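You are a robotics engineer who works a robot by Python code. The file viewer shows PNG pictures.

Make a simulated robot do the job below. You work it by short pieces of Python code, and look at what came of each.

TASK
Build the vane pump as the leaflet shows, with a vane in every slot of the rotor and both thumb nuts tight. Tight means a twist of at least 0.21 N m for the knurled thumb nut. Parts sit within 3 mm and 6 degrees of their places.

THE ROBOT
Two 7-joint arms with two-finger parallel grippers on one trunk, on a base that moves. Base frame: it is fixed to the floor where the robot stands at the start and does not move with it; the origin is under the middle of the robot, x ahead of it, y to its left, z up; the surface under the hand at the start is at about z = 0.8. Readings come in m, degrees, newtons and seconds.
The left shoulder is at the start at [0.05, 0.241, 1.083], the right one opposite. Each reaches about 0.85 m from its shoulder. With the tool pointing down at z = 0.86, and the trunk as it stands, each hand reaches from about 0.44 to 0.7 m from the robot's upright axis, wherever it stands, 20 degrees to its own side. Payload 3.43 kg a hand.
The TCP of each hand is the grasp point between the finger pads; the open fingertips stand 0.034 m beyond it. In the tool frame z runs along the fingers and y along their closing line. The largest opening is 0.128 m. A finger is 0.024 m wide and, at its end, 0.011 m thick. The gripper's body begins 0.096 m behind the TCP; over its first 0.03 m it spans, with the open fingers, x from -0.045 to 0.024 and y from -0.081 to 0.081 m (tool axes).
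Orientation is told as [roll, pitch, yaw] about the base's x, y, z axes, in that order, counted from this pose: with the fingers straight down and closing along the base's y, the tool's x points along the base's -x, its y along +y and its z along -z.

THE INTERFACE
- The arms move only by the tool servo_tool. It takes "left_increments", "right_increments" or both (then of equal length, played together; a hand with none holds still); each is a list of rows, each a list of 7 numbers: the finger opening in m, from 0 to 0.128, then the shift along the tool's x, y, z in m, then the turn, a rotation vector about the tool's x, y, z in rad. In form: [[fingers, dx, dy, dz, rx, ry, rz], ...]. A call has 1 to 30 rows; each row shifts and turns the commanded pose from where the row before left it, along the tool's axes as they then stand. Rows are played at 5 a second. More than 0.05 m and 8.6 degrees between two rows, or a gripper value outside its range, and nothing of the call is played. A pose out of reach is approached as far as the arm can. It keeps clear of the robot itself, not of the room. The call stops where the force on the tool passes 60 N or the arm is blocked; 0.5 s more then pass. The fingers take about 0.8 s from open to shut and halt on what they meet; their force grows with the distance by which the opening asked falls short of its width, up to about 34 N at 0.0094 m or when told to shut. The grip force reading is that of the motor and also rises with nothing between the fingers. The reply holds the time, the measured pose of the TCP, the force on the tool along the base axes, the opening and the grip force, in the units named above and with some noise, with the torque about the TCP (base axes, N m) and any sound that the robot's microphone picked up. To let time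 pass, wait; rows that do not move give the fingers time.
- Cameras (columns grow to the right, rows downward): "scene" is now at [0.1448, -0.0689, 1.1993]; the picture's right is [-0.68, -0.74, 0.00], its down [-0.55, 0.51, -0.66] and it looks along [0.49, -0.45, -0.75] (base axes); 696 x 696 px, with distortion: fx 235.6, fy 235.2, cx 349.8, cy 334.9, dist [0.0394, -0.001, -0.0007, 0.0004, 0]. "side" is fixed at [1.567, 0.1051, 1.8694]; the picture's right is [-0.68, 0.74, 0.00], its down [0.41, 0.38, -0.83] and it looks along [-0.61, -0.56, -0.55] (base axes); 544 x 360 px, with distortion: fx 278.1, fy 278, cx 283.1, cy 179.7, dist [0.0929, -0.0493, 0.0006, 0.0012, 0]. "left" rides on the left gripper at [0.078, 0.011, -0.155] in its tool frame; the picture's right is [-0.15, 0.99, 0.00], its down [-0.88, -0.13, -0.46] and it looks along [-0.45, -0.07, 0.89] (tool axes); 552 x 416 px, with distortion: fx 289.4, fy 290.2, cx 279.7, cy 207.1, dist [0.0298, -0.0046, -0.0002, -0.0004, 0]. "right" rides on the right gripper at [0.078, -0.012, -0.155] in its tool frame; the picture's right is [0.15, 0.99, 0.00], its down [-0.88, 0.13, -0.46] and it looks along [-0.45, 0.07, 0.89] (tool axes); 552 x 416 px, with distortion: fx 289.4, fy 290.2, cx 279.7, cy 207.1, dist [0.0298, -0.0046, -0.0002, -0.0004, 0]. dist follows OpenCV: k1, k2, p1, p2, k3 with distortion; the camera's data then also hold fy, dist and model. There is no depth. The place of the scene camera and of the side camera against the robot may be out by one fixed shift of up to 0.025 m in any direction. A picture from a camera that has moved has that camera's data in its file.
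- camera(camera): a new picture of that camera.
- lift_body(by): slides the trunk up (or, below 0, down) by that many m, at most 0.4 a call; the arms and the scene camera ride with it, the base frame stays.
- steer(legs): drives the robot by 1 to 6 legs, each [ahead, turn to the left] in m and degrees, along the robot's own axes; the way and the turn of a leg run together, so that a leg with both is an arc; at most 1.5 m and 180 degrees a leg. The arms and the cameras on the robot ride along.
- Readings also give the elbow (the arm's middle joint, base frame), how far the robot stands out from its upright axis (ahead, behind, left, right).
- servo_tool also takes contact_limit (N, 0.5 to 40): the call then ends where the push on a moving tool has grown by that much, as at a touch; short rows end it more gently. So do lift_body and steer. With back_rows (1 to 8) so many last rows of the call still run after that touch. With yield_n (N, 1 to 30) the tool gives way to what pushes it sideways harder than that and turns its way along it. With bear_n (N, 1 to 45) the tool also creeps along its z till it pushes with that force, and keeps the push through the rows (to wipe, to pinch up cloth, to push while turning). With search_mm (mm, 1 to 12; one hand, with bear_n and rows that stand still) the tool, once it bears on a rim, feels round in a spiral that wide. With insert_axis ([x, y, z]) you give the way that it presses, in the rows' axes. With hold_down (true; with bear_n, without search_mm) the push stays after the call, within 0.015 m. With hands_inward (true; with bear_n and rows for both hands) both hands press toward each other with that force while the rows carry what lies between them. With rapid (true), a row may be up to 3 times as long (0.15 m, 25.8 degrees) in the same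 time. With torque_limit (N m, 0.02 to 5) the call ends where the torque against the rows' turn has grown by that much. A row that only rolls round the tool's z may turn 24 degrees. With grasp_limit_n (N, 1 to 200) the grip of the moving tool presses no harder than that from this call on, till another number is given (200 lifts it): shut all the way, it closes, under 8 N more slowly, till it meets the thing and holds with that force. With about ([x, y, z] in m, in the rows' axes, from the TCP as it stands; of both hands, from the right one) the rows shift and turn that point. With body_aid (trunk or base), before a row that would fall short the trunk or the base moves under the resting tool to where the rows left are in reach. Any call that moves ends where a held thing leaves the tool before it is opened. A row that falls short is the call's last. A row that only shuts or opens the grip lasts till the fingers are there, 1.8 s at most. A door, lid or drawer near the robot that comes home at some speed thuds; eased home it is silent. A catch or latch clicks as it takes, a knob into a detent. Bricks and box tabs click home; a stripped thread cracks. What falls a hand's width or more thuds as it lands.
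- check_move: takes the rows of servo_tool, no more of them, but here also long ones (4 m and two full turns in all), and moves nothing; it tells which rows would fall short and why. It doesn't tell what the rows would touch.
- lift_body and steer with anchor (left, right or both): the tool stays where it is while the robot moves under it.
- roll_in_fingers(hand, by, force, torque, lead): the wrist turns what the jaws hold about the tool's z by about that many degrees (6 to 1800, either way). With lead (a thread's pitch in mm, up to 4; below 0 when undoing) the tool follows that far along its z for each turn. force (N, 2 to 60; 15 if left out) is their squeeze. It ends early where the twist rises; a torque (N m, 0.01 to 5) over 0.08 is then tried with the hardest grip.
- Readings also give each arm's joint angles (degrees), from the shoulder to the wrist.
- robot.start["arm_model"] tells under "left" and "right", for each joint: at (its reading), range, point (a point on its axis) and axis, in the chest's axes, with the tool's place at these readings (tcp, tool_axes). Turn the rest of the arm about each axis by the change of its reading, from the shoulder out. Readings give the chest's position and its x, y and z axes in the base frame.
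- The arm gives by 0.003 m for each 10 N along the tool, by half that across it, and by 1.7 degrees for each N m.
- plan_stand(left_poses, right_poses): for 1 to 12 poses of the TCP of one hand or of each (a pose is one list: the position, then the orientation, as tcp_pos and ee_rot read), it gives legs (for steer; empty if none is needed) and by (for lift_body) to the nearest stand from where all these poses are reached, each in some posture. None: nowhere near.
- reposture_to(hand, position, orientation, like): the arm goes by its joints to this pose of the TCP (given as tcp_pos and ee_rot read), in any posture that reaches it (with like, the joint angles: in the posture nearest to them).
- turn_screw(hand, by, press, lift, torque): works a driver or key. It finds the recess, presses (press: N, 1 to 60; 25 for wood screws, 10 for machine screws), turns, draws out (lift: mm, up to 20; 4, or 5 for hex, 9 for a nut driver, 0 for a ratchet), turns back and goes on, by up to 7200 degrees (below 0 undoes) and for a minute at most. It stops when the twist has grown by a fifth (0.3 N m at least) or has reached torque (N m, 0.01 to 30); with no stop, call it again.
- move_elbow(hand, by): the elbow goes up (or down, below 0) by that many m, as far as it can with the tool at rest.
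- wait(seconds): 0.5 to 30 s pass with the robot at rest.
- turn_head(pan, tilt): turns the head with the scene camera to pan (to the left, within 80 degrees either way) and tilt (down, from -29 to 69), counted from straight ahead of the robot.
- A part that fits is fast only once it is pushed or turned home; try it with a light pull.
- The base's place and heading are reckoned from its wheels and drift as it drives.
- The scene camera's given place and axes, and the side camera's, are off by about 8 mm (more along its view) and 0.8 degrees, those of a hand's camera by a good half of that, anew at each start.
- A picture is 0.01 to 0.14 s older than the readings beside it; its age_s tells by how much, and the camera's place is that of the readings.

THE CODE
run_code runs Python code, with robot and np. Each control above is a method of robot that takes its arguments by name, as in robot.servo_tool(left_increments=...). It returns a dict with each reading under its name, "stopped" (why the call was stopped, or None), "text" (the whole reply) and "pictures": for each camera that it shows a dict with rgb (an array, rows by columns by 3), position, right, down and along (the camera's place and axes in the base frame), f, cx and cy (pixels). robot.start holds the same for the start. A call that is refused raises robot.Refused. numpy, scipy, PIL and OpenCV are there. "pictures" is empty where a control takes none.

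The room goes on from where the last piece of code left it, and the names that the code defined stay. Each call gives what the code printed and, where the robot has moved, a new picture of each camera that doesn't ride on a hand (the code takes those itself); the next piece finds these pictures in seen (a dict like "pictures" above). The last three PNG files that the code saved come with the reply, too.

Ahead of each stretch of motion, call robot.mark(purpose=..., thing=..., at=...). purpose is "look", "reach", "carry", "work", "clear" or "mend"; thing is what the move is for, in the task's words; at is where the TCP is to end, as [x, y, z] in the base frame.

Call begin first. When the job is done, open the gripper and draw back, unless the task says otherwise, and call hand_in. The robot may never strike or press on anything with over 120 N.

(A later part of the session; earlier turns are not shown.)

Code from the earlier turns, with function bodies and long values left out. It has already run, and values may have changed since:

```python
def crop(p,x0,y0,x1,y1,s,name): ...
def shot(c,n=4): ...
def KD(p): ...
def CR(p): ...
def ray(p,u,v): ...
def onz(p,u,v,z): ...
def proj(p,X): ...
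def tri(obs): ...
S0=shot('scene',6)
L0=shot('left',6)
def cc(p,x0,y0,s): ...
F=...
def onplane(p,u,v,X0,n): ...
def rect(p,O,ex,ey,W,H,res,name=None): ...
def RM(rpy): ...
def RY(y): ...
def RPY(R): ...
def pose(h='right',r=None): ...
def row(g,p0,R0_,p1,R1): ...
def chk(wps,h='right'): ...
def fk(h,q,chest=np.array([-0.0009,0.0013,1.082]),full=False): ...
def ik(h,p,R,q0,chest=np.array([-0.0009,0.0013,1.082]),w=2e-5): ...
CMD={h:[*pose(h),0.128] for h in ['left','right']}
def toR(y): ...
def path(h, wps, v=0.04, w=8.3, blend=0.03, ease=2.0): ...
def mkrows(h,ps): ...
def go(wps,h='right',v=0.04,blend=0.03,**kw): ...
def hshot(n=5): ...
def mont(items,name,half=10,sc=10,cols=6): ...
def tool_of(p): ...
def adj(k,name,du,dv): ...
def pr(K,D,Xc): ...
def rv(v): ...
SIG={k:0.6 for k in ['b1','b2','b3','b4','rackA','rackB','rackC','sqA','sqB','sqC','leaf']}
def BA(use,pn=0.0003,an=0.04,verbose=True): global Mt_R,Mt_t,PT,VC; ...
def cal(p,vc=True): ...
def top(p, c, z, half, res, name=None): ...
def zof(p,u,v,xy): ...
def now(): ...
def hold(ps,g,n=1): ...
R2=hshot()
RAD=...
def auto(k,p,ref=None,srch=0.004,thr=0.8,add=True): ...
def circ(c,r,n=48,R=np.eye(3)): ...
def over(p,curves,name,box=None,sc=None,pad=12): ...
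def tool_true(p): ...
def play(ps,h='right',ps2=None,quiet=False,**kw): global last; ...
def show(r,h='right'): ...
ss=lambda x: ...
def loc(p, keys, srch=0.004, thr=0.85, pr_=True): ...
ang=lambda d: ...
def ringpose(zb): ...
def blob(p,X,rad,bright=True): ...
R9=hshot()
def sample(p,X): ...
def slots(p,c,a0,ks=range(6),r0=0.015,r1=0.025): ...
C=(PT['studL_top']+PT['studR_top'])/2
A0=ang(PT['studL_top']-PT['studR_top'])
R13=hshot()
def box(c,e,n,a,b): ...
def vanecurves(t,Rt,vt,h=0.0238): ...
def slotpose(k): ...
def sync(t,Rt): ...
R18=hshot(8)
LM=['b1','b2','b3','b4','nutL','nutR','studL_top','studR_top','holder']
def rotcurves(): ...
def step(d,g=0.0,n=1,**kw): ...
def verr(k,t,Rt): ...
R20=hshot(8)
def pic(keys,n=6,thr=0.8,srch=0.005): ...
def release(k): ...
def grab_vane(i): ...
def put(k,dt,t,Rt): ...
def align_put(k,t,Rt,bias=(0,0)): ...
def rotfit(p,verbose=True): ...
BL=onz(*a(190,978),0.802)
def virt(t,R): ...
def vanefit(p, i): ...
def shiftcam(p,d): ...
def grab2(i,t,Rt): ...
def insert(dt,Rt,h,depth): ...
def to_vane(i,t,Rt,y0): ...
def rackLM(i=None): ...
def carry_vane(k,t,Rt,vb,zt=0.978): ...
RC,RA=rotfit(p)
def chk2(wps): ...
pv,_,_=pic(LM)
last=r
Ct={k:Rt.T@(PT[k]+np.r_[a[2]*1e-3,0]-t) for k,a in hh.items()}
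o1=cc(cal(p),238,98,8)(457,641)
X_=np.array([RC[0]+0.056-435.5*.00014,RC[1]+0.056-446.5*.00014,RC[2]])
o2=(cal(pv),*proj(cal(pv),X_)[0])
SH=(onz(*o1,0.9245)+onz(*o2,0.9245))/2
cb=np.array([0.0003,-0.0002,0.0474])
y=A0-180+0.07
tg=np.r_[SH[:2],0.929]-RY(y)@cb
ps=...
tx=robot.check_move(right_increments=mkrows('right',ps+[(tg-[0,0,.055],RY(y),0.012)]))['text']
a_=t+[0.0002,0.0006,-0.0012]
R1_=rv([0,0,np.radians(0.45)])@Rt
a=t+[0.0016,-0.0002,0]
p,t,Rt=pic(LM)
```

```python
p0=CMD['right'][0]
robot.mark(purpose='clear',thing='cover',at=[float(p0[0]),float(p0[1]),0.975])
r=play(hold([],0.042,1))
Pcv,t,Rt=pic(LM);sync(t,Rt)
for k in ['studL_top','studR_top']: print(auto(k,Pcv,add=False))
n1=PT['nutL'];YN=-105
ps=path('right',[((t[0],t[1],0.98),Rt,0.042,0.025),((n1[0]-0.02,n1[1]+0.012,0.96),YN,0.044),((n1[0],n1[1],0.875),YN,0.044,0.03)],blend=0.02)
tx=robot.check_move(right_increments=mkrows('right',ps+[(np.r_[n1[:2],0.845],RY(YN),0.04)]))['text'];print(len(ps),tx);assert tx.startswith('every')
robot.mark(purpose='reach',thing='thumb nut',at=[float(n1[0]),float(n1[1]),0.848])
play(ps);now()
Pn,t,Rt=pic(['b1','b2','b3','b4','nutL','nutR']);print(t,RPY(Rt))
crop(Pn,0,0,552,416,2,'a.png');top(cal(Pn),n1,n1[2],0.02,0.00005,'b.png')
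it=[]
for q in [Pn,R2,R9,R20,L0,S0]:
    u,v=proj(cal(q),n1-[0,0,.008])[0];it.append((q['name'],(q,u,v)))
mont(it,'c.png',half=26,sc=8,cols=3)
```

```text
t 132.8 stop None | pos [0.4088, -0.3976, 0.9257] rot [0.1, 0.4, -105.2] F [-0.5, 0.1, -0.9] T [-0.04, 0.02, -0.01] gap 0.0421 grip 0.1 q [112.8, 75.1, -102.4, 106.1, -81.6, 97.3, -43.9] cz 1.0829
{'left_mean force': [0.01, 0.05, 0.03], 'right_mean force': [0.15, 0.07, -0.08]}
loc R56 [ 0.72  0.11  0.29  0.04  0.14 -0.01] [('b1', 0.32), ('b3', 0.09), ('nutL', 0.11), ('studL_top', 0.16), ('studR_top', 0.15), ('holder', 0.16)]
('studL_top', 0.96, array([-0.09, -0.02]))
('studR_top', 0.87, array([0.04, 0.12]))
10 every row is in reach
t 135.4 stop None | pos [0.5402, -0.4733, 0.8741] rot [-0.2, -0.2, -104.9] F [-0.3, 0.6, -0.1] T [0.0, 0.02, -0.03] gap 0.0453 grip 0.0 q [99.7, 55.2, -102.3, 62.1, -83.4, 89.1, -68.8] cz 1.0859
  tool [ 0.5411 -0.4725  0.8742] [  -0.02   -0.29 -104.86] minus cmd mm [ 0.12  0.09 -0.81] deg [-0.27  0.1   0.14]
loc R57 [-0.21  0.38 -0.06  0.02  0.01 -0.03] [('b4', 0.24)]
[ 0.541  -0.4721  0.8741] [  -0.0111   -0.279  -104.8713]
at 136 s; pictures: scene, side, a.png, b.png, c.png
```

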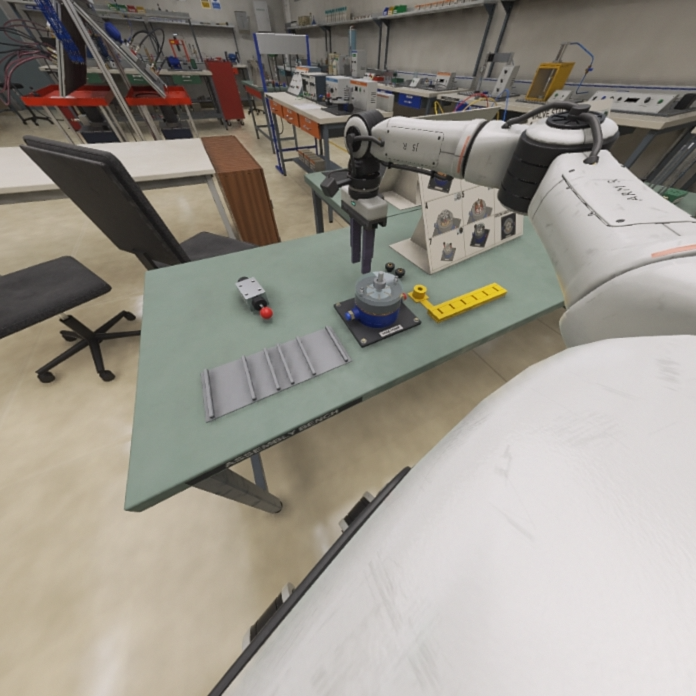

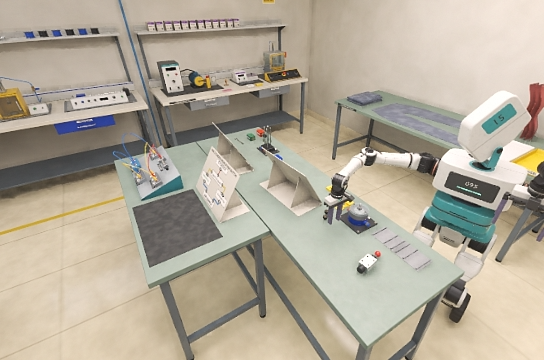

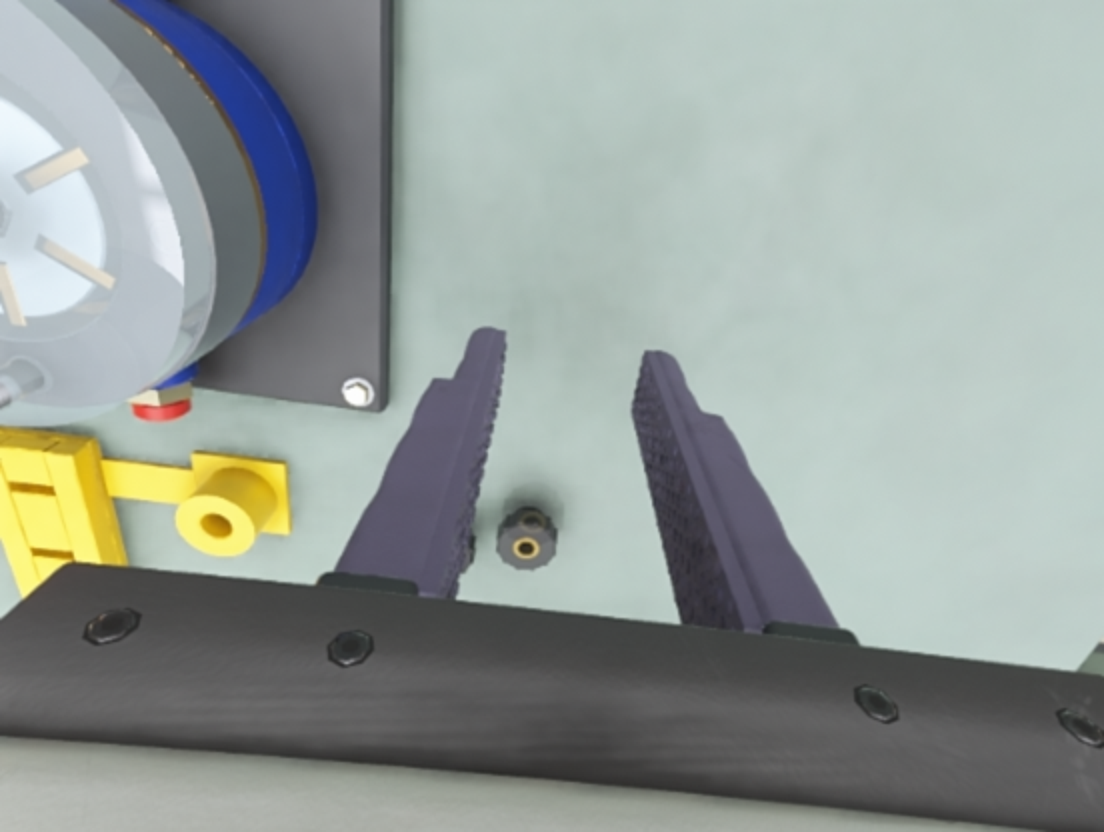

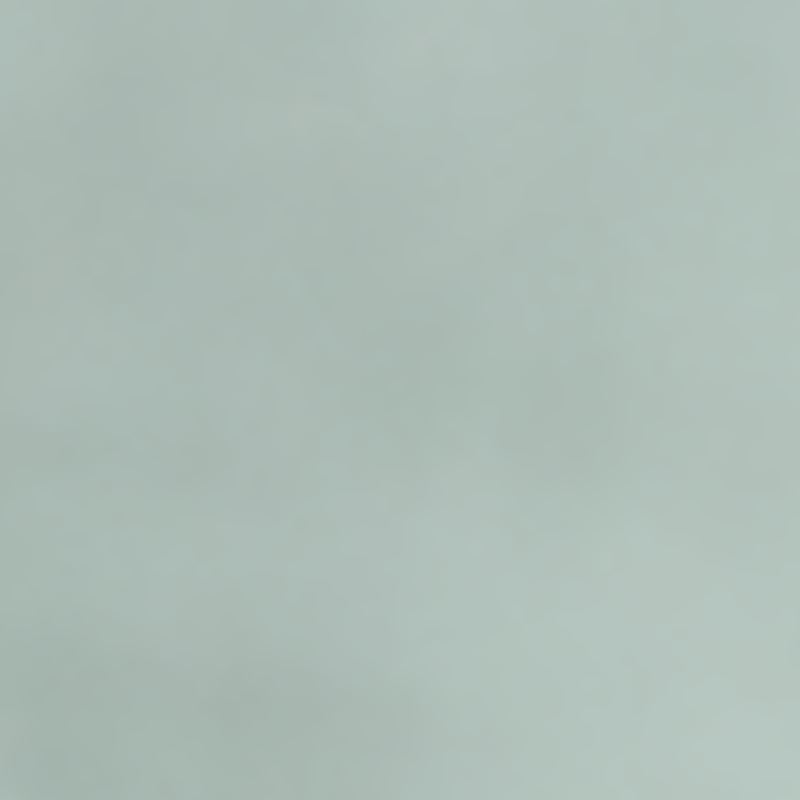

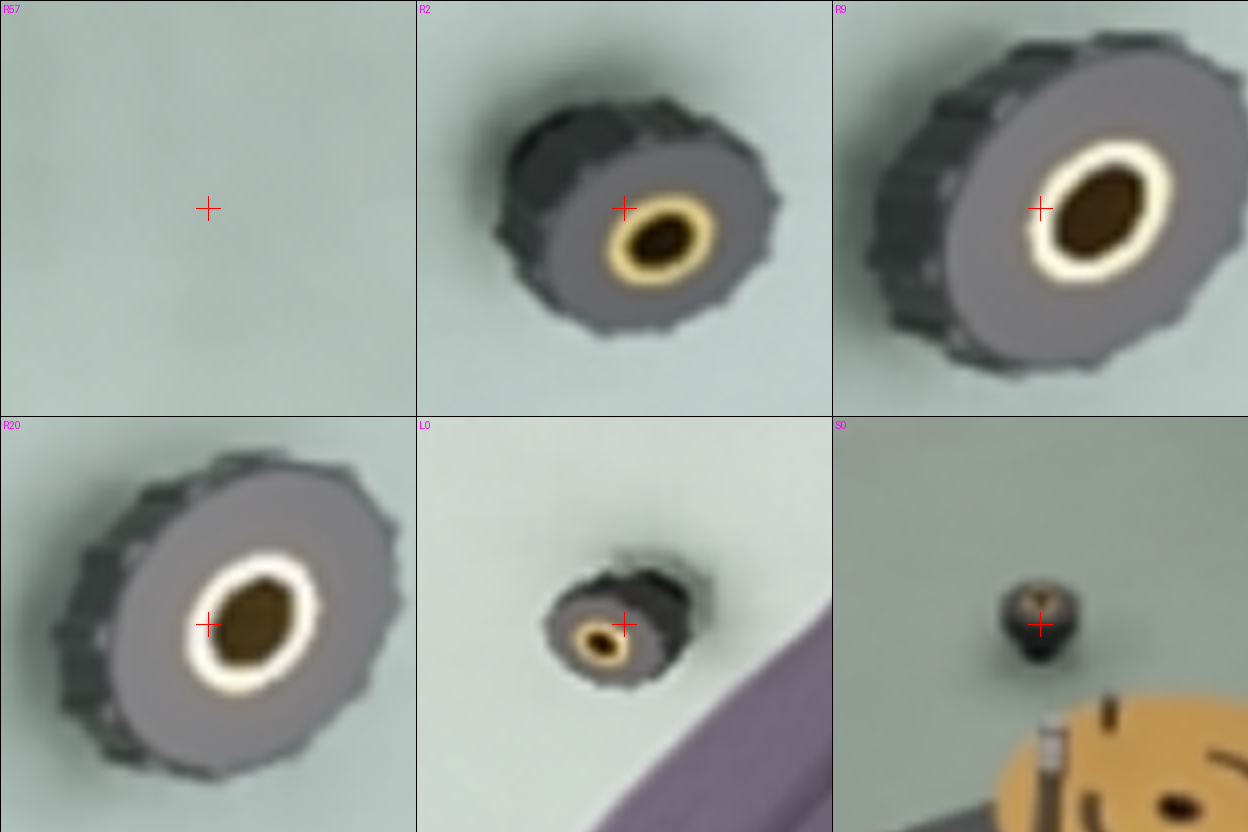

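```python
print(last['text'])
Pn,t,Rt=pic(['b4','holder']);print(t,RPY(Rt))
Sn=shot('scene',6);Sn['name']='Sn'
crop(Pn,170,150,350,310,6,'a.png');crop(Sn,330,225,450,345,8,'b.png')
sd=shot('side',3);crop(sd,250,130,470,300,5,'c.png')
print(onz(cal(Pn),262.7,273.7,0.8218))
```

```text
t: 135.4
left_tcp_pos: [0.3676, 0.2013, 1.1281]
left_ee_rot: [0.0, 0.0, 0.0]
left_ft_force: [0.4, 0.7, -0.1]
left_torque: [-0.03, -0.02, -0.04]
left_finger_gap: 0.1281
left_grip_force: 0.0
left_joint angles: [137.1, 43.1, -97.5, 99.4, 128.8, -108.3, 60.5]
left_elbow: [0.2151, 0.4379, 1.2601]
right_tcp_pos: [0.5402, -0.4733, 0.8741]
right_ee_rot: [-0.2, -0.2, -104.9]
right_ft_force: [-0.3, 0.6, -0.1]
right_torque: [0.0, 0.02, -0.03]
right_finger_gap: 0.0453
right_grip_force: 0.0
right_joint angles: [99.7, 55.2, -102.3, 62.1, -83.4, 89.1, -68.8]
right_elbow: [0.2433, -0.4811, 1.1137]
right joints allow a turn about the tool's z of: [240.0, -100.0]
trunk travel left (down, up): [-0.256, 0.145]
robot x, y, heading: [0.0018, -0.0001, -0.3]
stands out: [0.61, 0.28, 0.503, 0.547]
chest position: [-0.0002, -0.0001, 1.0859]
chest axes: [[1.0, 0.0, 0.0], [0.0, 1.0, 0.0], [0.0, 0.0, 1.0]]
head pan, tilt: [-42.6, 48.7]
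loc R58 [-0.26  0.57 -0.27  0.05 -0.04 -0.1 ] [('b4', 0.18), ('holder', 0.18)]
[ 0.5409 -0.4719  0.8739] [  -0.0083   -0.2768 -104.8758]
[ 0.5111 -0.5621  0.8218]
at 136 s; pictures: a.png, b.png, c.png
```

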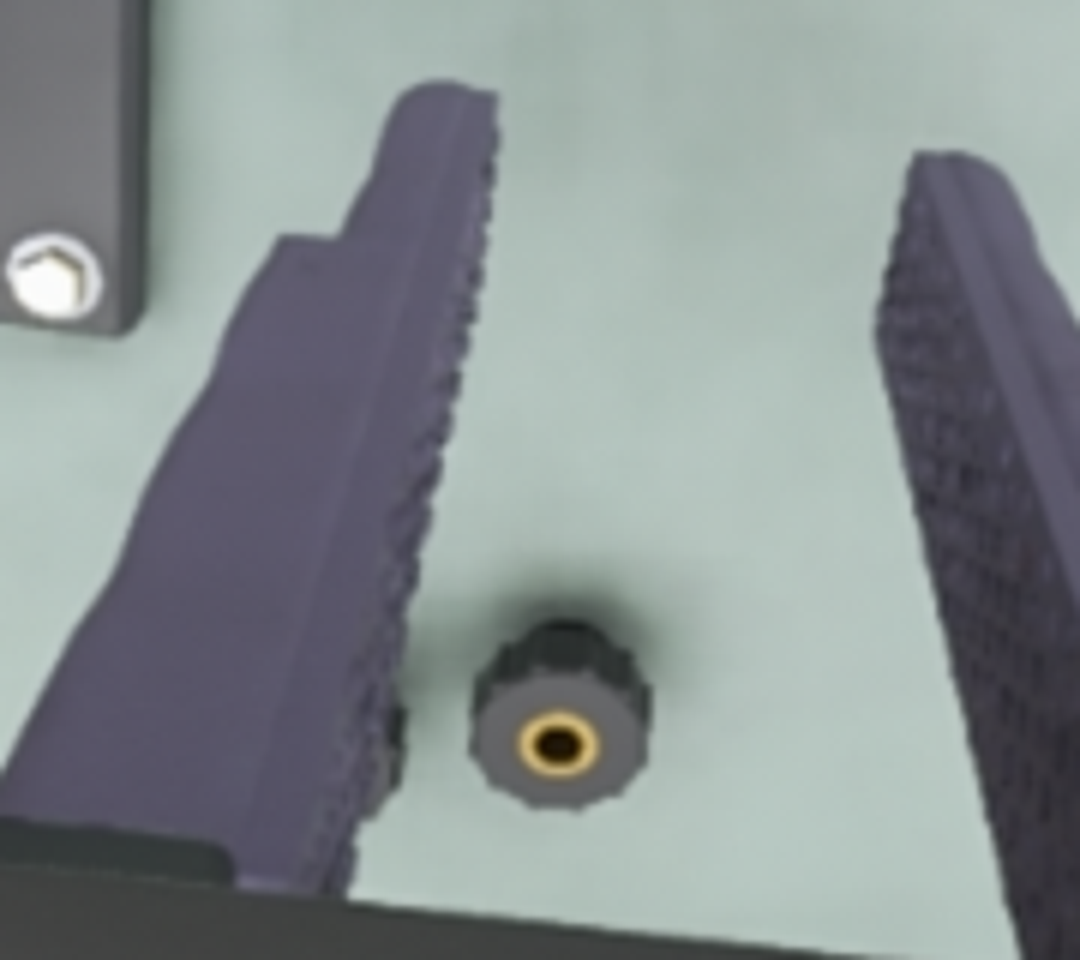

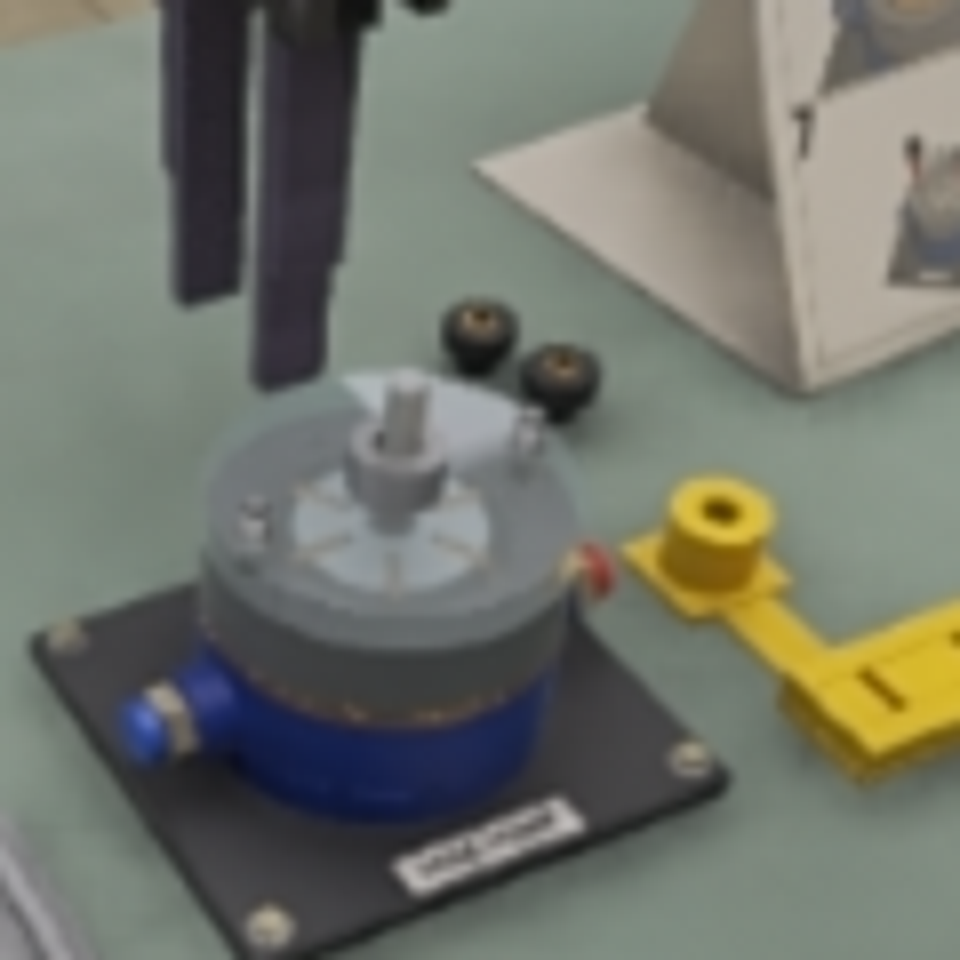

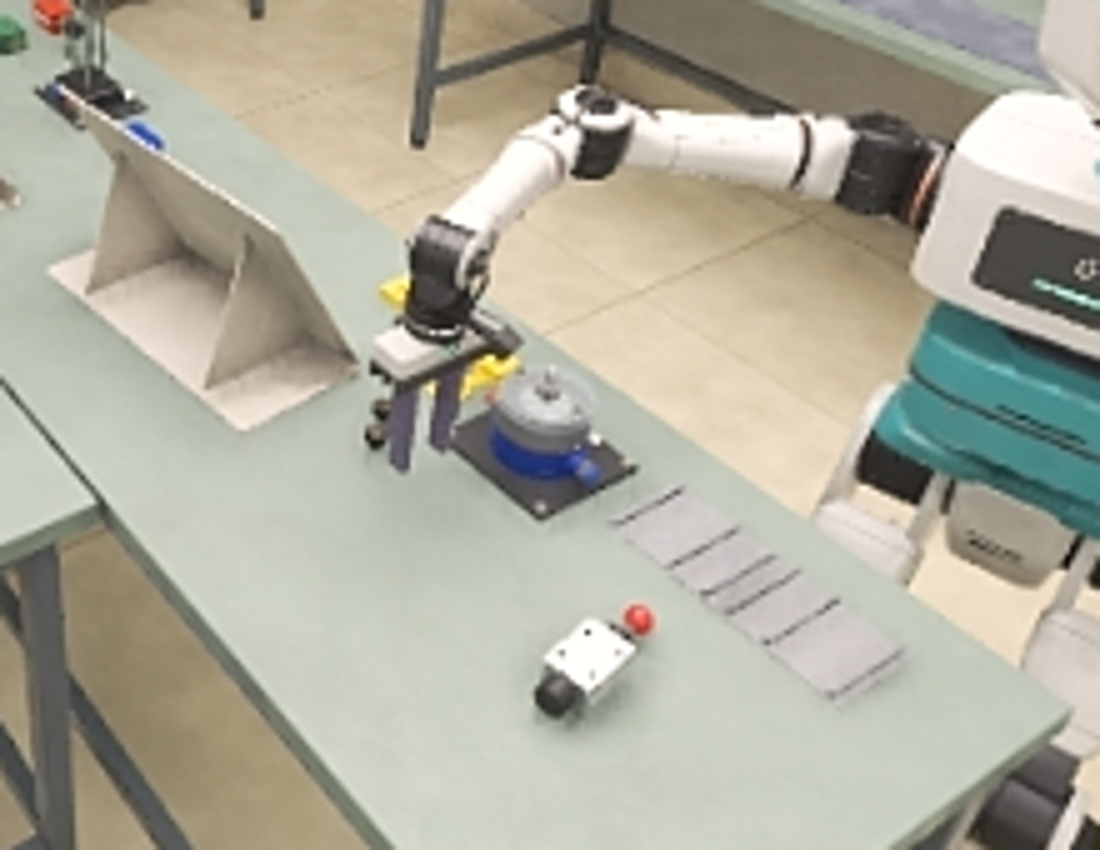

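```python
n1=onz(*cc(cal(Pn),170,150,6)(559,744),0.8218);print(n1)
c1=onz(cal(R18),474.8,240.8,0.803);c2=onz(*cc(cal(R13),0,0,2.5)(1353,538),0.803);print(c1,c2,BL)
u_=(c2-c1)/np.linalg.norm(c2-c1);nn=np.array([-u_[1],u_[0],0]);print('room',(n1-c1)@nn,(PT['nutR']-c1)@nn)
YN=-145
print('body reach',max(-(RY(YN)@np.array([a,b,0]))@nn for a in(-.045,.024) for b in(-.081,.081)))
assert (n1-c1)@nn>0.092
LM.remove('nutL')
sync(t,Rt)
ps=path('right',[((n1[0],n1[1],0.870),YN,0.042,0.025)])
tx=robot.check_move(right_increments=mkrows('right',ps+[(np.r_[n1[:2],0.845],RY(YN),0.04)]))['text'];print(len(ps),tx);assert tx.startswith('every')
robot.mark(purpose='reach',thing='thumb nut',at=[float(n1[0]),float(n1[1]),0.848])
play(ps);now()
Pn2,t,Rt=pic(['b3','b4','nutR','holder']);print(t,RPY(Rt))
crop(Pn2,0,0,552,416,2,'a.png');top(cal(Pn2),n1,n1[2],0.02,0.00005,'b.png');
```

```text
[ 0.5112 -0.562   0.8218]
[ 0.4182 -0.6339  0.803 ] [ 0.6046 -0.67    0.803 ] [ 0.4193 -0.6434  0.802 ]
room 0.0882680341610879 0.08056356117439371
body reach 0.08865889369154717
Traceback (most recent call last):
  File "code63", line 7, in <module>
    assert (n1-c1)@nn>0.092
           ^^^^^^^^^^^^^^^^
AssertionError
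at 136 s; pictures: none, as the robot has not moved
```

```python
YN=-140
print('body reach',max(-(RY(YN)@np.array([a,b,0]))@nn for a in(-.045,.024) for b in(-.081,.081)))
LM.remove('nutL')
sync(t,Rt)
ps=path('right',[((n1[0],n1[1]+0.001,0.868),YN,0.040,0.025)])
tx=robot.check_move(right_increments=mkrows('right',ps+[(np.r_[n1[:2],0.845],RY(YN),0.04)]))['text'];print(len(ps),tx);assert tx.startswith('every')
robot.mark(purpose='reach',thing='thumb nut',at=[float(n1[0]),float(n1[1]),0.848])
play(ps,contact_limit=4);now()
Pn2,t,Rt=pic(['b3','b4','nutR','holder']);print(t,RPY(Rt))
crop(Pn2,0,0,552,416,2,'a.png');top(cal(Pn2),n1,n1[2],0.02,0.00005,'b.png');crop(shot('scene'),320,130,490,310,5,'c.png')
```

```text
body reach 0.08597380785605199
7 every row is in reach
t 139.8 stop None | pos [0.5105, -0.5617, 0.8671] rot [0.0, 0.2, -139.9] F [0.1, -0.2, 0.5] T [0.03, 0.0, 0.04] gap 0.0391 grip 0.1 q [98.8, 61.1, -101.9, 54.1, -84.0, 89.0, -47.6] cz 1.0859
  tool [ 0.5104 -0.5612  0.8685] [   0.19    0.19 -140.04] minus cmd mm [-0.75 -0.19  0.49] deg [-0.03 -0.27 -0.04]
loc R59 [ 0.23 -0.13 -0.19 -0.01 -0.03  0.01] [('holder', 0.06)]
[ 0.5107 -0.5613  0.8683] [   0.1923    0.1886 -140.036 ]
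at 140 s; pictures: scene, side, a.png, b.png, c.png
```

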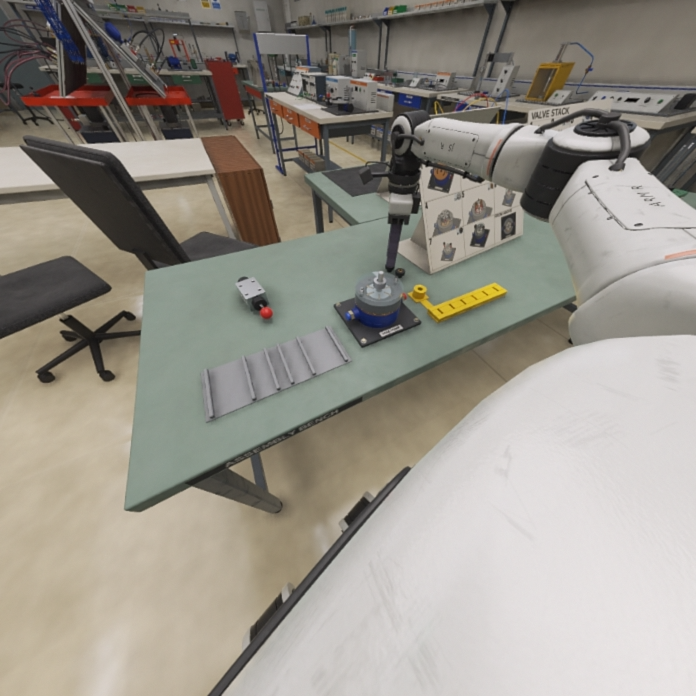

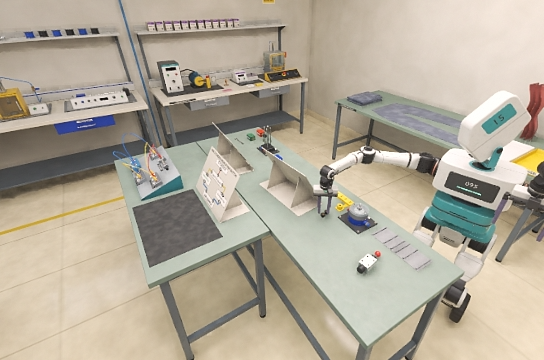

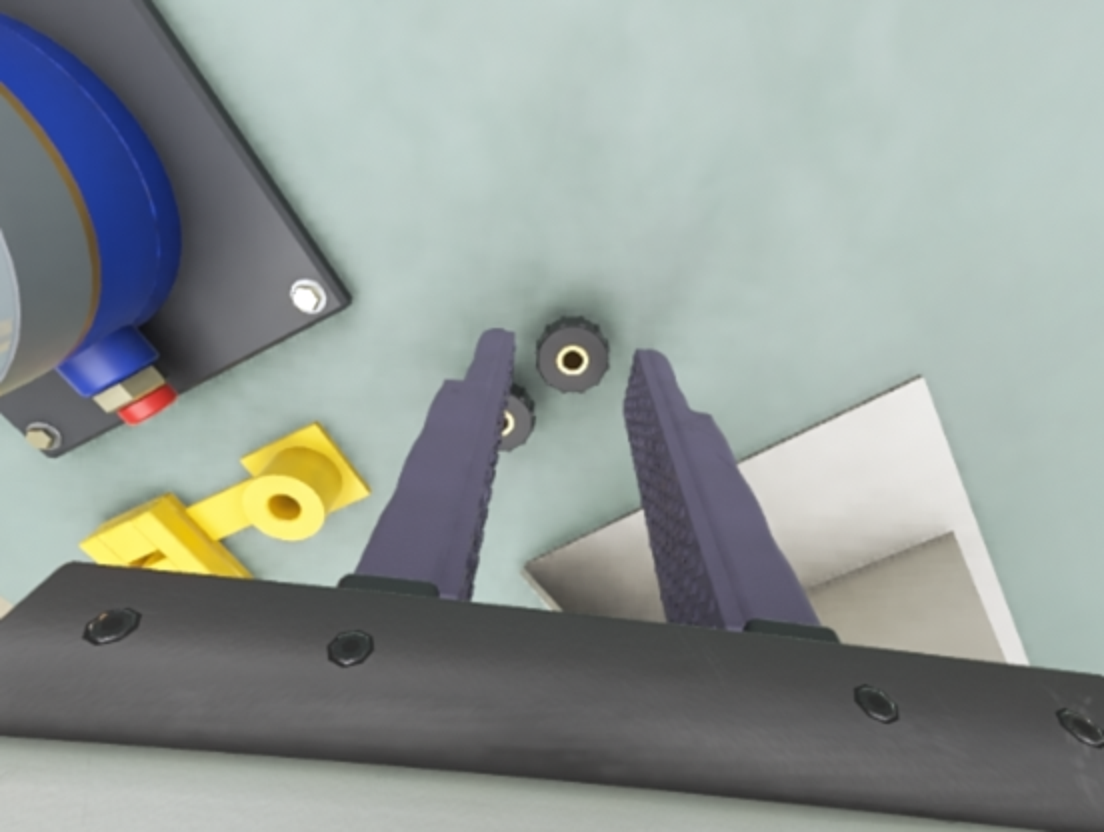

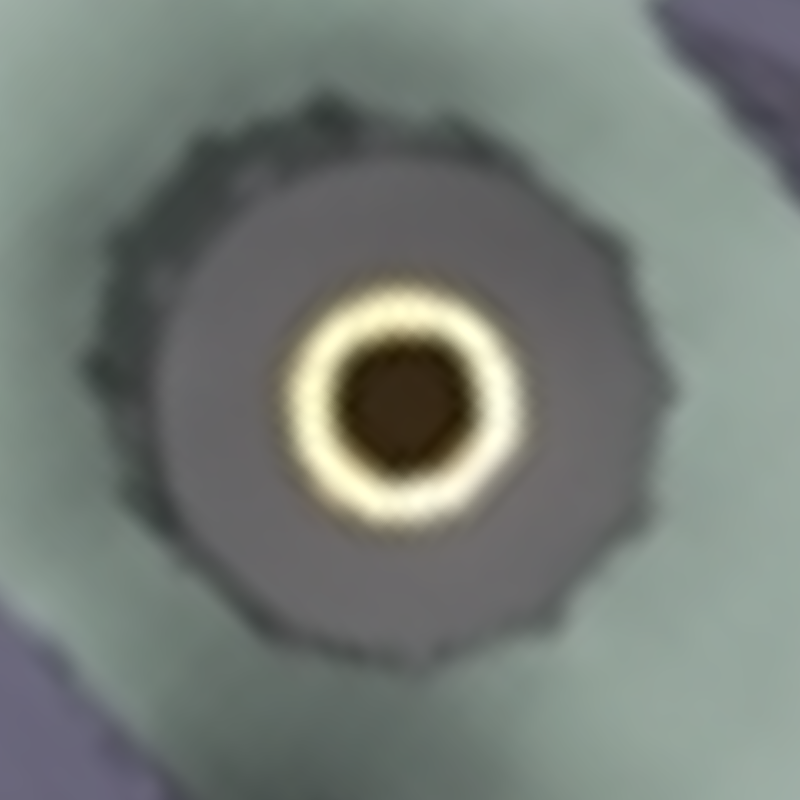

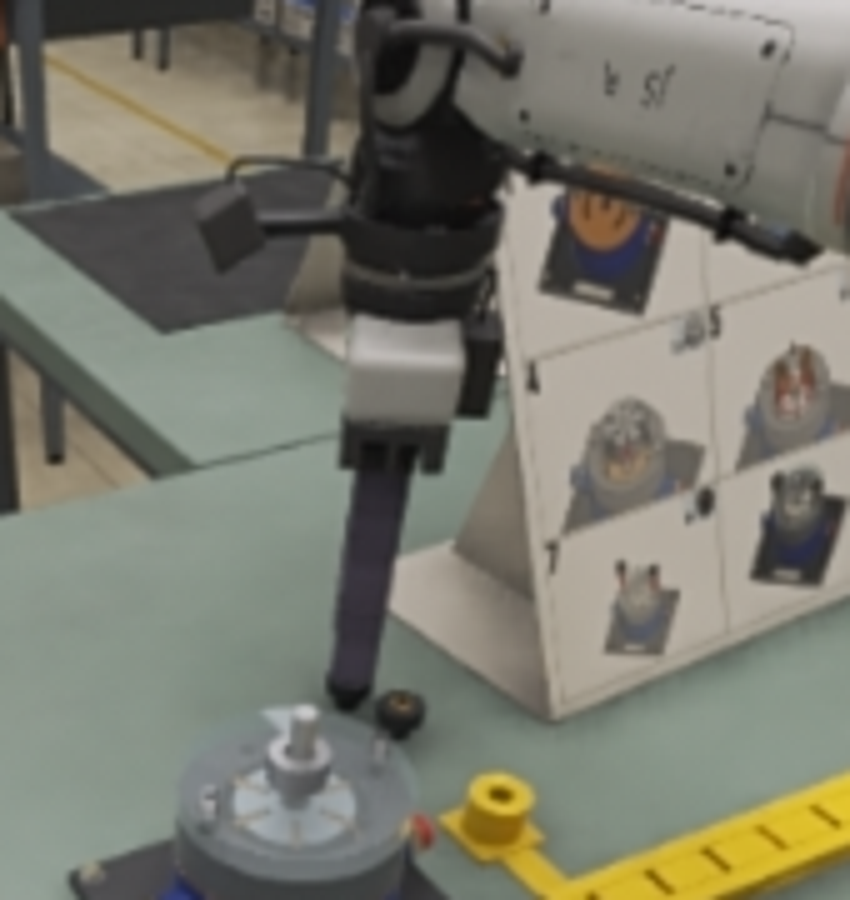

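```python
def fresh(p,pts):
    ks=[]
    for k,X in pts.items():
        uv=proj(cal(p),X)[0]
        if 14<uv[0]<538 and 14<uv[1]<275+0.1*uv[0] and not(195<uv[0]<390 and uv[1]>155):
            k=k+'@';F[k]=[(p,*uv)];PT[k]=np.array(X);RAD[k]=.008;SIG[k]=0.3;ks.append(k)
    return ks
def nutfit(p,X):
    q=cal(p);X=np.array(X,float);res=0.0001
    for it in range(3):
        im=top(q,X,X[2],0.0090001,res).astype(float);g=im[...,0];n=g.shape[0];a=np.arange(n)-n/2+.5;gx,gy=np.meshgrid(a,a);rr=np.hypot(gx,gy)*res
        m=(g>(np.percentile(g[rr<.008],92)+np.median(g[(rr>.007)&(rr<.0085)]))/2)&(rr<.008)
        A=np.c_[gx[m],gy[m],np.ones(m.sum())];s_=np.linalg.lstsq(A,gx[m]**2+gy[m]**2,rcond=None)[0]/2
        X=X+np.array([-s_[1],-s_[0],0])*res
    print('nut',X,'ring r',np.sqrt(2*s_[2]+s_[0]**2+s_[1]**2)*res);return X
def grab_nut(p,t,Rt,n_,ks):
    n_=nutfit(p,n_);d=n_-Rt[:,2]*0.026-t;print(d*1e3);assert np.abs(d[:2]).max()<0.004
    p0,Rc,_=CMD['right'];ps=path('right',[(p0+d*[.85,.85,1],Rc,0.036)],v=0.012)
    r=play(hold(ps,0.012,1));assert 0.021<r['right_finger_gap']<0.029
    p,t,Rt=pic(ks);n_=nutfit(p,n_);nt=Rt.T@(n_-t);nb=Rt.T@(n_-[0,0,0.020]-t);print('in hand',nt*1e3,nb*1e3)
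    return p,t,Rt,nt,nb
ks=fresh(Pn2,dict(b4=PT['b4'],b2=PT['b2'],holder=PT['holder'],sqA=PT['sqA'],c2=c2));print(ks)
p,t,Rt,nt,nb=grab_nut(Pn2,t,Rt,n1,ks)
def carry_nut(sk,y,t,Rt,y0):
    S=PT[sk];tg=S+[0,0,0.004]-RY(y)@nb;sync(t,Rt);u=(t-tg)[:2];u/=np.linalg.norm(u)
    ps=path('right',[(t+[0,0.004,0.03],Rt,0.012,0.018),((*(t[:2]-u*0.05),0.925),y0+(y-y0)*0.2,0.012,0.03),((*(tg[:2]+u*0.05),0.978),y0+(y-y0)*0.8,0.012,0.035),((tg[0],tg[1],0.975),y,0.012,0.025),(tg,y,0.012,0.015)],blend=0.018)
    tx=robot.check_move(right_increments=mkrows('right',ps))['text'];print(len(ps),tx);assert tx.startswith('every')
    robot.mark(purpose='carry',thing='thumb nut',at=[float(tg[0]),float(tg[1]),float(tg[2]-0.006)])
    play(ps);now()
YS=-55
carry_nut('studL_top',YS,t,Rt,YN)
p,t,Rt=pic(LM);print(t,RPY(Rt));X=nutfit(p,t+Rt@nt);print('in hand',Rt.T@(X-t)*1e3,'to stud',(PT['studL_top']-(t+Rt@nb))*1e3)
over(cal(p),[circ(t+Rt@nt,.0125),circ(t+Rt@nb,.007),circ(PT['studL_top'],.003),circ(np.r_[C[:2],0.890],.0523)],'a.png',sc=5);crop(shot('scene'),330,235,430,335,9,'b.png')
```

```text
['b4@', 'b2@', 'holder@', 'sqA@', 'c2@']
nut [ 0.5109 -0.5622  0.8218] ring r 0.004891170744677026
[  0.1009  -0.9206 -20.4972]
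t 141.5 stop None | pos [0.511, -0.5621, 0.847] rot [0.0, 0.1, -139.9] F [0.3, -0.9, 0.0] T [0.0, 0.0, 0.02] gap 0.0266 grip 33.6 q [96.3, 61.0, -102.0, 53.8, -83.6, 86.5, -47.8] cz 1.0859
loc R60 [-0.84  0.77 -0.19 -0.06  0.01 -0.46] [('b4@', 0.18), ('holder@', 0.19), ('sqA@', 0.09), ('c2@', 0.18)]
nut [ 0.5109 -0.5622  0.8218] ring r 0.004891629607969936
in hand [-0.3426 -0.2322 26.0239] [-0.3973 -0.2894 46.0238]
16 every row is in reach
t 145.2 stop None | pos [0.4212, -0.3575, 0.9507] rot [-0.3, 0.5, -54.8] F [-0.2, 0.9, 0.3] T [-0.02, 0.0, 0.0] gap 0.0266 grip 34.3 q [111.2, 68.1, -97.2, 105.0, -78.6, 100.1, -87.8] cz 1.0848
  tool [ 0.422  -0.356   0.9499] [ -0.07   0.4  -54.84] minus cmd mm [1.76 0.35 0.2 ] deg [0.29 0.29 0.16]
loc R61 [-0.59 -0.16 -0.04 -0.06  0.01  0.  ] [('b1', 0.03), ('b2', 0.4), ('b3', 0.15), ('studR_top', 0.12), ('holder', 0.14)]
[ 0.4214 -0.3561  0.9499] [ -0.07     0.3978 -54.8362]
nut [ 0.4213 -0.3565  0.9239] ring r 0.004871809280238011
in hand [-0.3903 -0.2265 26.0236] to stud [-0.9434 -0.4234 -4.1632]
a.png [159, 120, 315, 264] 5
at 145 s; pictures: scene, side, a.png, b.png
```

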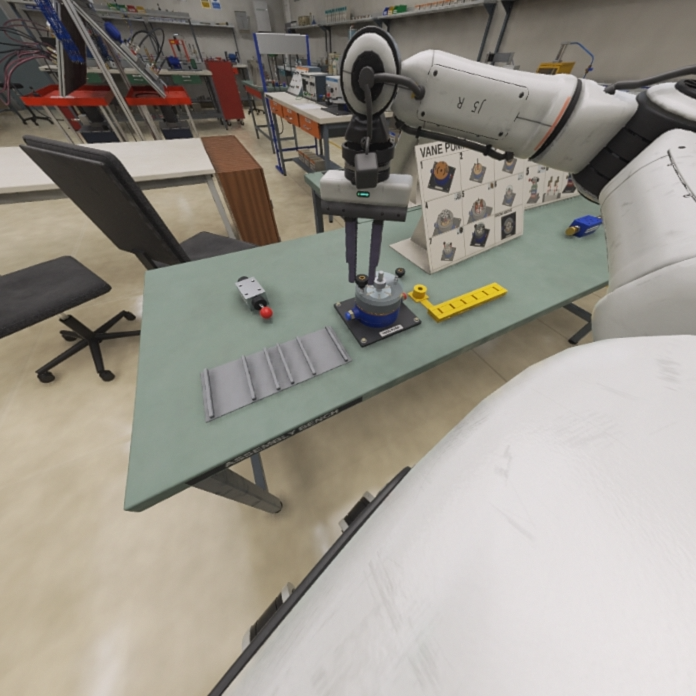

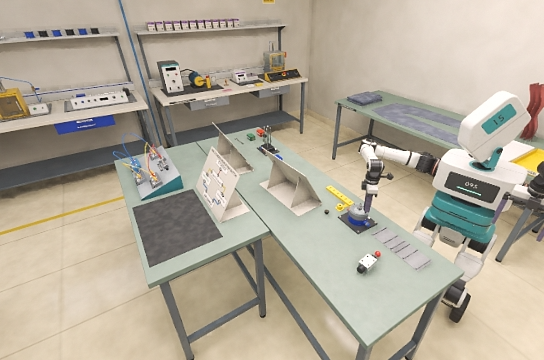

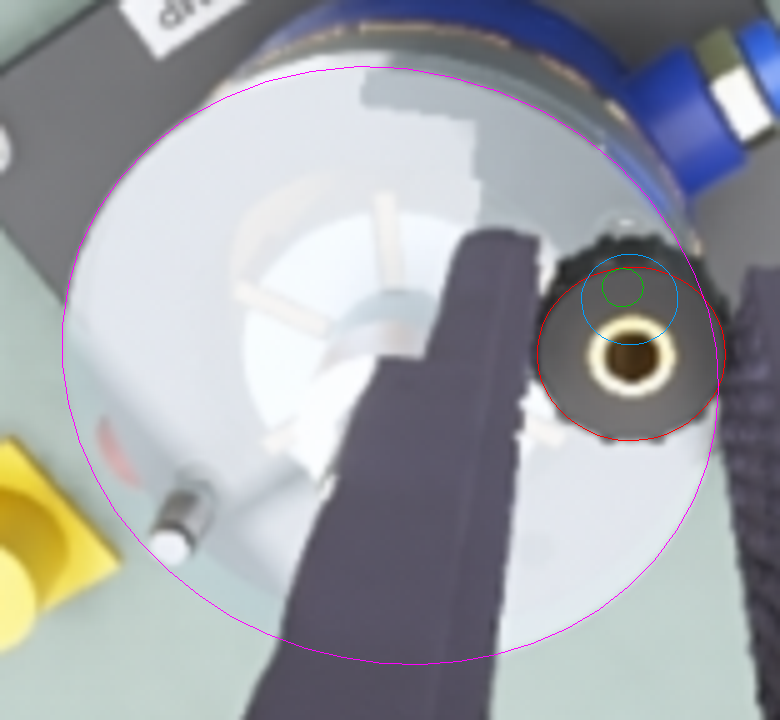

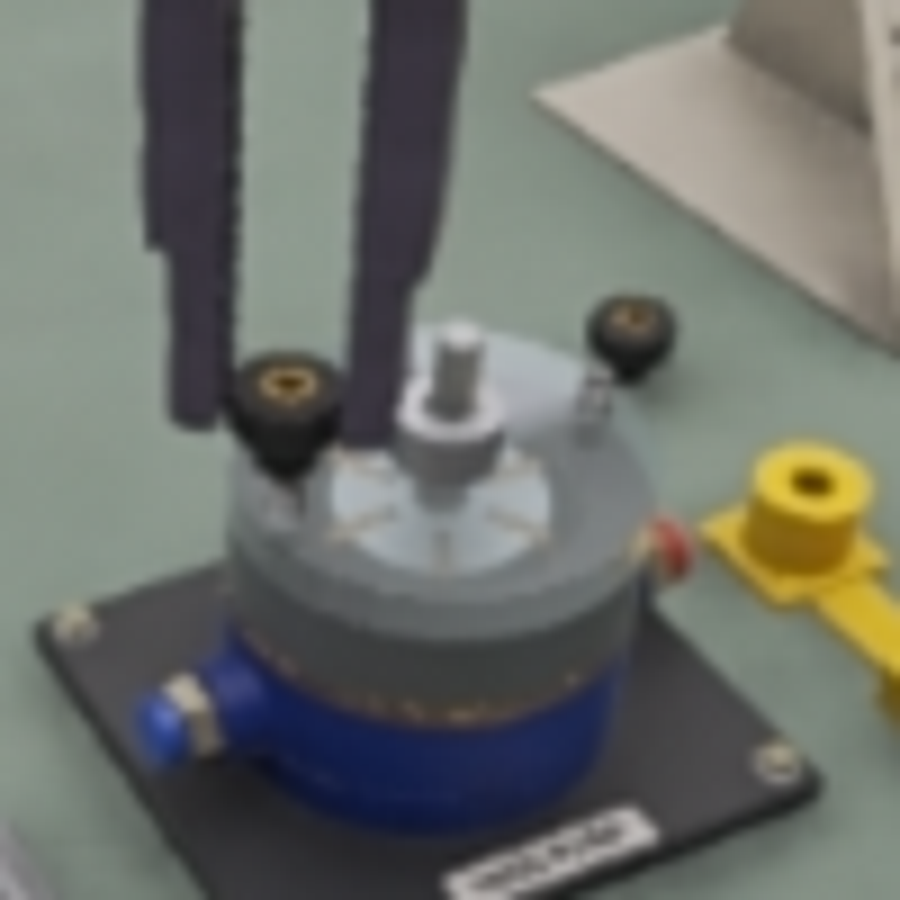

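```python
sync(t,Rt);a=t+[-0.0009,-0.0004,0];R1_=rv([0,np.radians(-0.2),0])@Rt
r=play([(a+[0,0,-z],R1_,0.012) for z in [0.001,0.0025,0.004,0.0055,0.007,0.0085,0.010,0.0115,0.013]],contact_limit=4)
p,t,Rt=pic(LM);print(t,RPY(Rt));X=nutfit(p,t+Rt@nt);print('in hand',Rt.T@(X-t)*1e3,'to stud',(PT['studL_top']-(t+Rt@nb))*1e3)
crop(shot('scene'),340,255,410,325,12,'b.png')
```

```text
t 147.4 stop stopped in row 9 (right hand): the force on the tool changed by as much as was asked; the commanded pose now lies on the row's line, as far along as the tool got | pos [0.4196, -0.3573, 0.9424] rot [0.0, -0.1, -54.8] F [0.3, 0.3, 0.2] T [0.01, -0.02, -0.03] gap 0.0262 grip 34.1 q [110.4, 68.6, -97.4, 106.1, -79.7, 99.1, -87.4] cz 1.0848
loc R62 [-0.91  0.46 -0.71  0.03  0.1  -0.02] [('b1', 0.1), ('b2', 0.48), ('b3', 0.21), ('studR_top', 0.12), ('holder', 0.07)]
[ 0.4207 -0.3565  0.9426] [  0.1233  -0.0977 -54.8501]
nut [ 0.4208 -0.357   0.9165] ring r 0.004868210328384082
in hand [-0.4189 -0.238  26.0241] to stud [-0.5851  0.2194  3.1889]
at 147 s; pictures: scene, side, b.png
```

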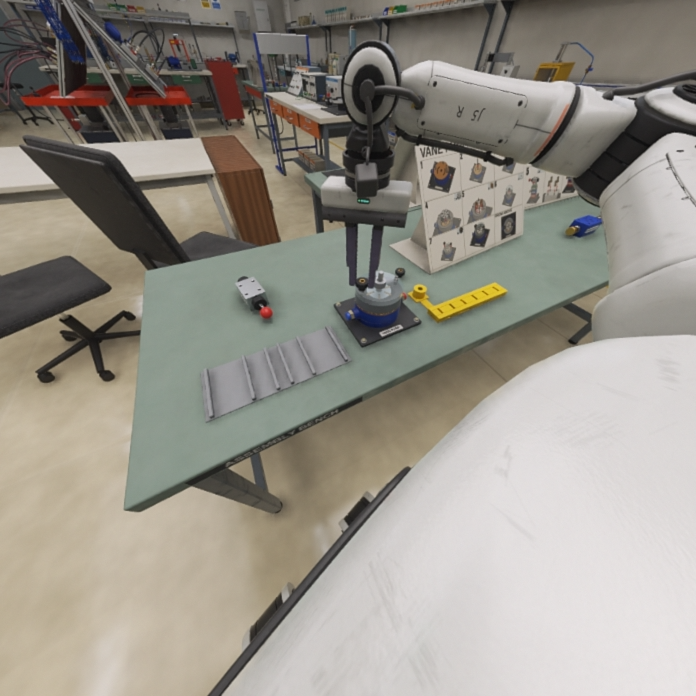

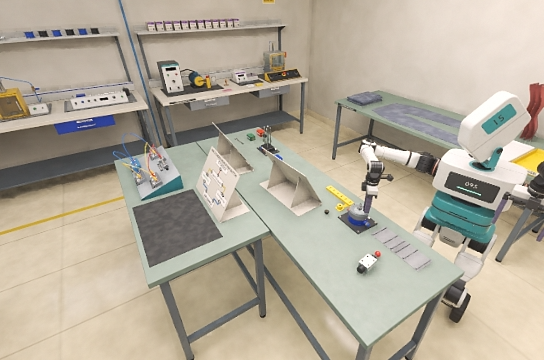

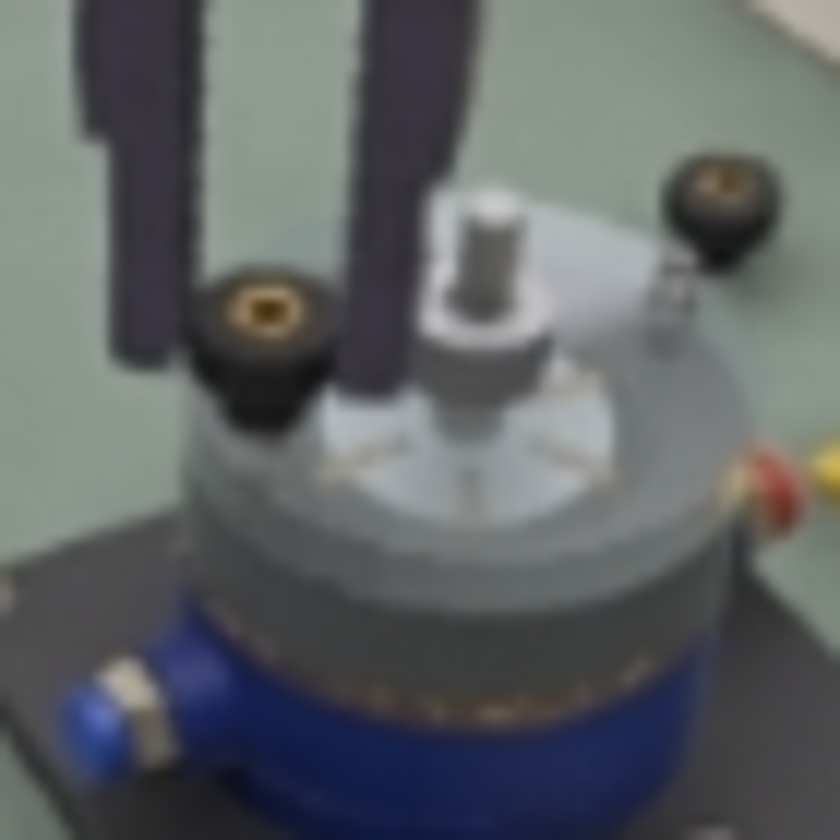

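```python
robot.mark(purpose='work',thing='thumb nut',at=[float(PT['studL_top'][0]),float(PT['studL_top'][1]),0.936])
def nutz(p,sk,z0):
    X=nutfit(p,np.r_[PT[sk][:2],z0]);uv=proj(cal(p),X)[0];return zof(cal(p),*uv,PT[sk])
print('before',nutz(p,'studL_top',0.9165));Sa=shot('scene',6)
r=robot.roll_in_fingers(hand='right',by=360,force=15,lead=2.0);last=r;show(r);t,Rt=now()
p,t,Rt=pic(LM);print(t,RPY(Rt));print('after',nutz(p,'studL_top',0.915))
Sb=shot('scene',6);crop(np.hstack([Sa['rgb'][255:325,340:410],Sb['rgb'][255:325,340:410]]),0,0,140,70,10,'b.png');crop(p,170,90,370,270,5,'a.png')
```

```text
nut [ 0.4208 -0.357   0.9165] ring r 0.004869682605156333
before [ 0.4204 -0.3566  0.9178]
t 159.8 stop None | pos [0.4201, -0.3587, 0.9421] rot [-0.1, -0.4, 124.7] F [0.1, -0.1, 0.5] T [-0.01, 0.02, 0.0] gap 0.0417 grip 0.1 q [88.0, 67.9, -70.2, 105.7, -85.4, 107.3, 93.7] cz 1.0845
{'left_mean force': [0.01, 0.14, -0.15], 'right_mean force': [0.93, 0.42, 0.28], 'fingers rolled': 360.0, 'strokes': 3}
  tool [ 0.4191 -0.3579  0.9413] [  0.1   -0.35 124.69] minus cmd mm [-1.39 -1.33 -1.96] deg [  0.57  -0.81 179.53]
loc R63 [ 1.06  0.68  0.21 -0.2  -0.11  0.18] [('b1', 0.22), ('b2', 0.34), ('b3', 0.06), ('studR_top', 0.2), ('holder', 0.38)]
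[ 0.4201 -0.3572  0.9415] [  0.0987  -0.3394 124.7043]
nut [ 0.4206 -0.357   0.915 ] ring r 0.004848512682881996
after [ 0.4203 -0.3567  0.9141]
at 160 s; pictures: scene, side, b.png, a.png
```

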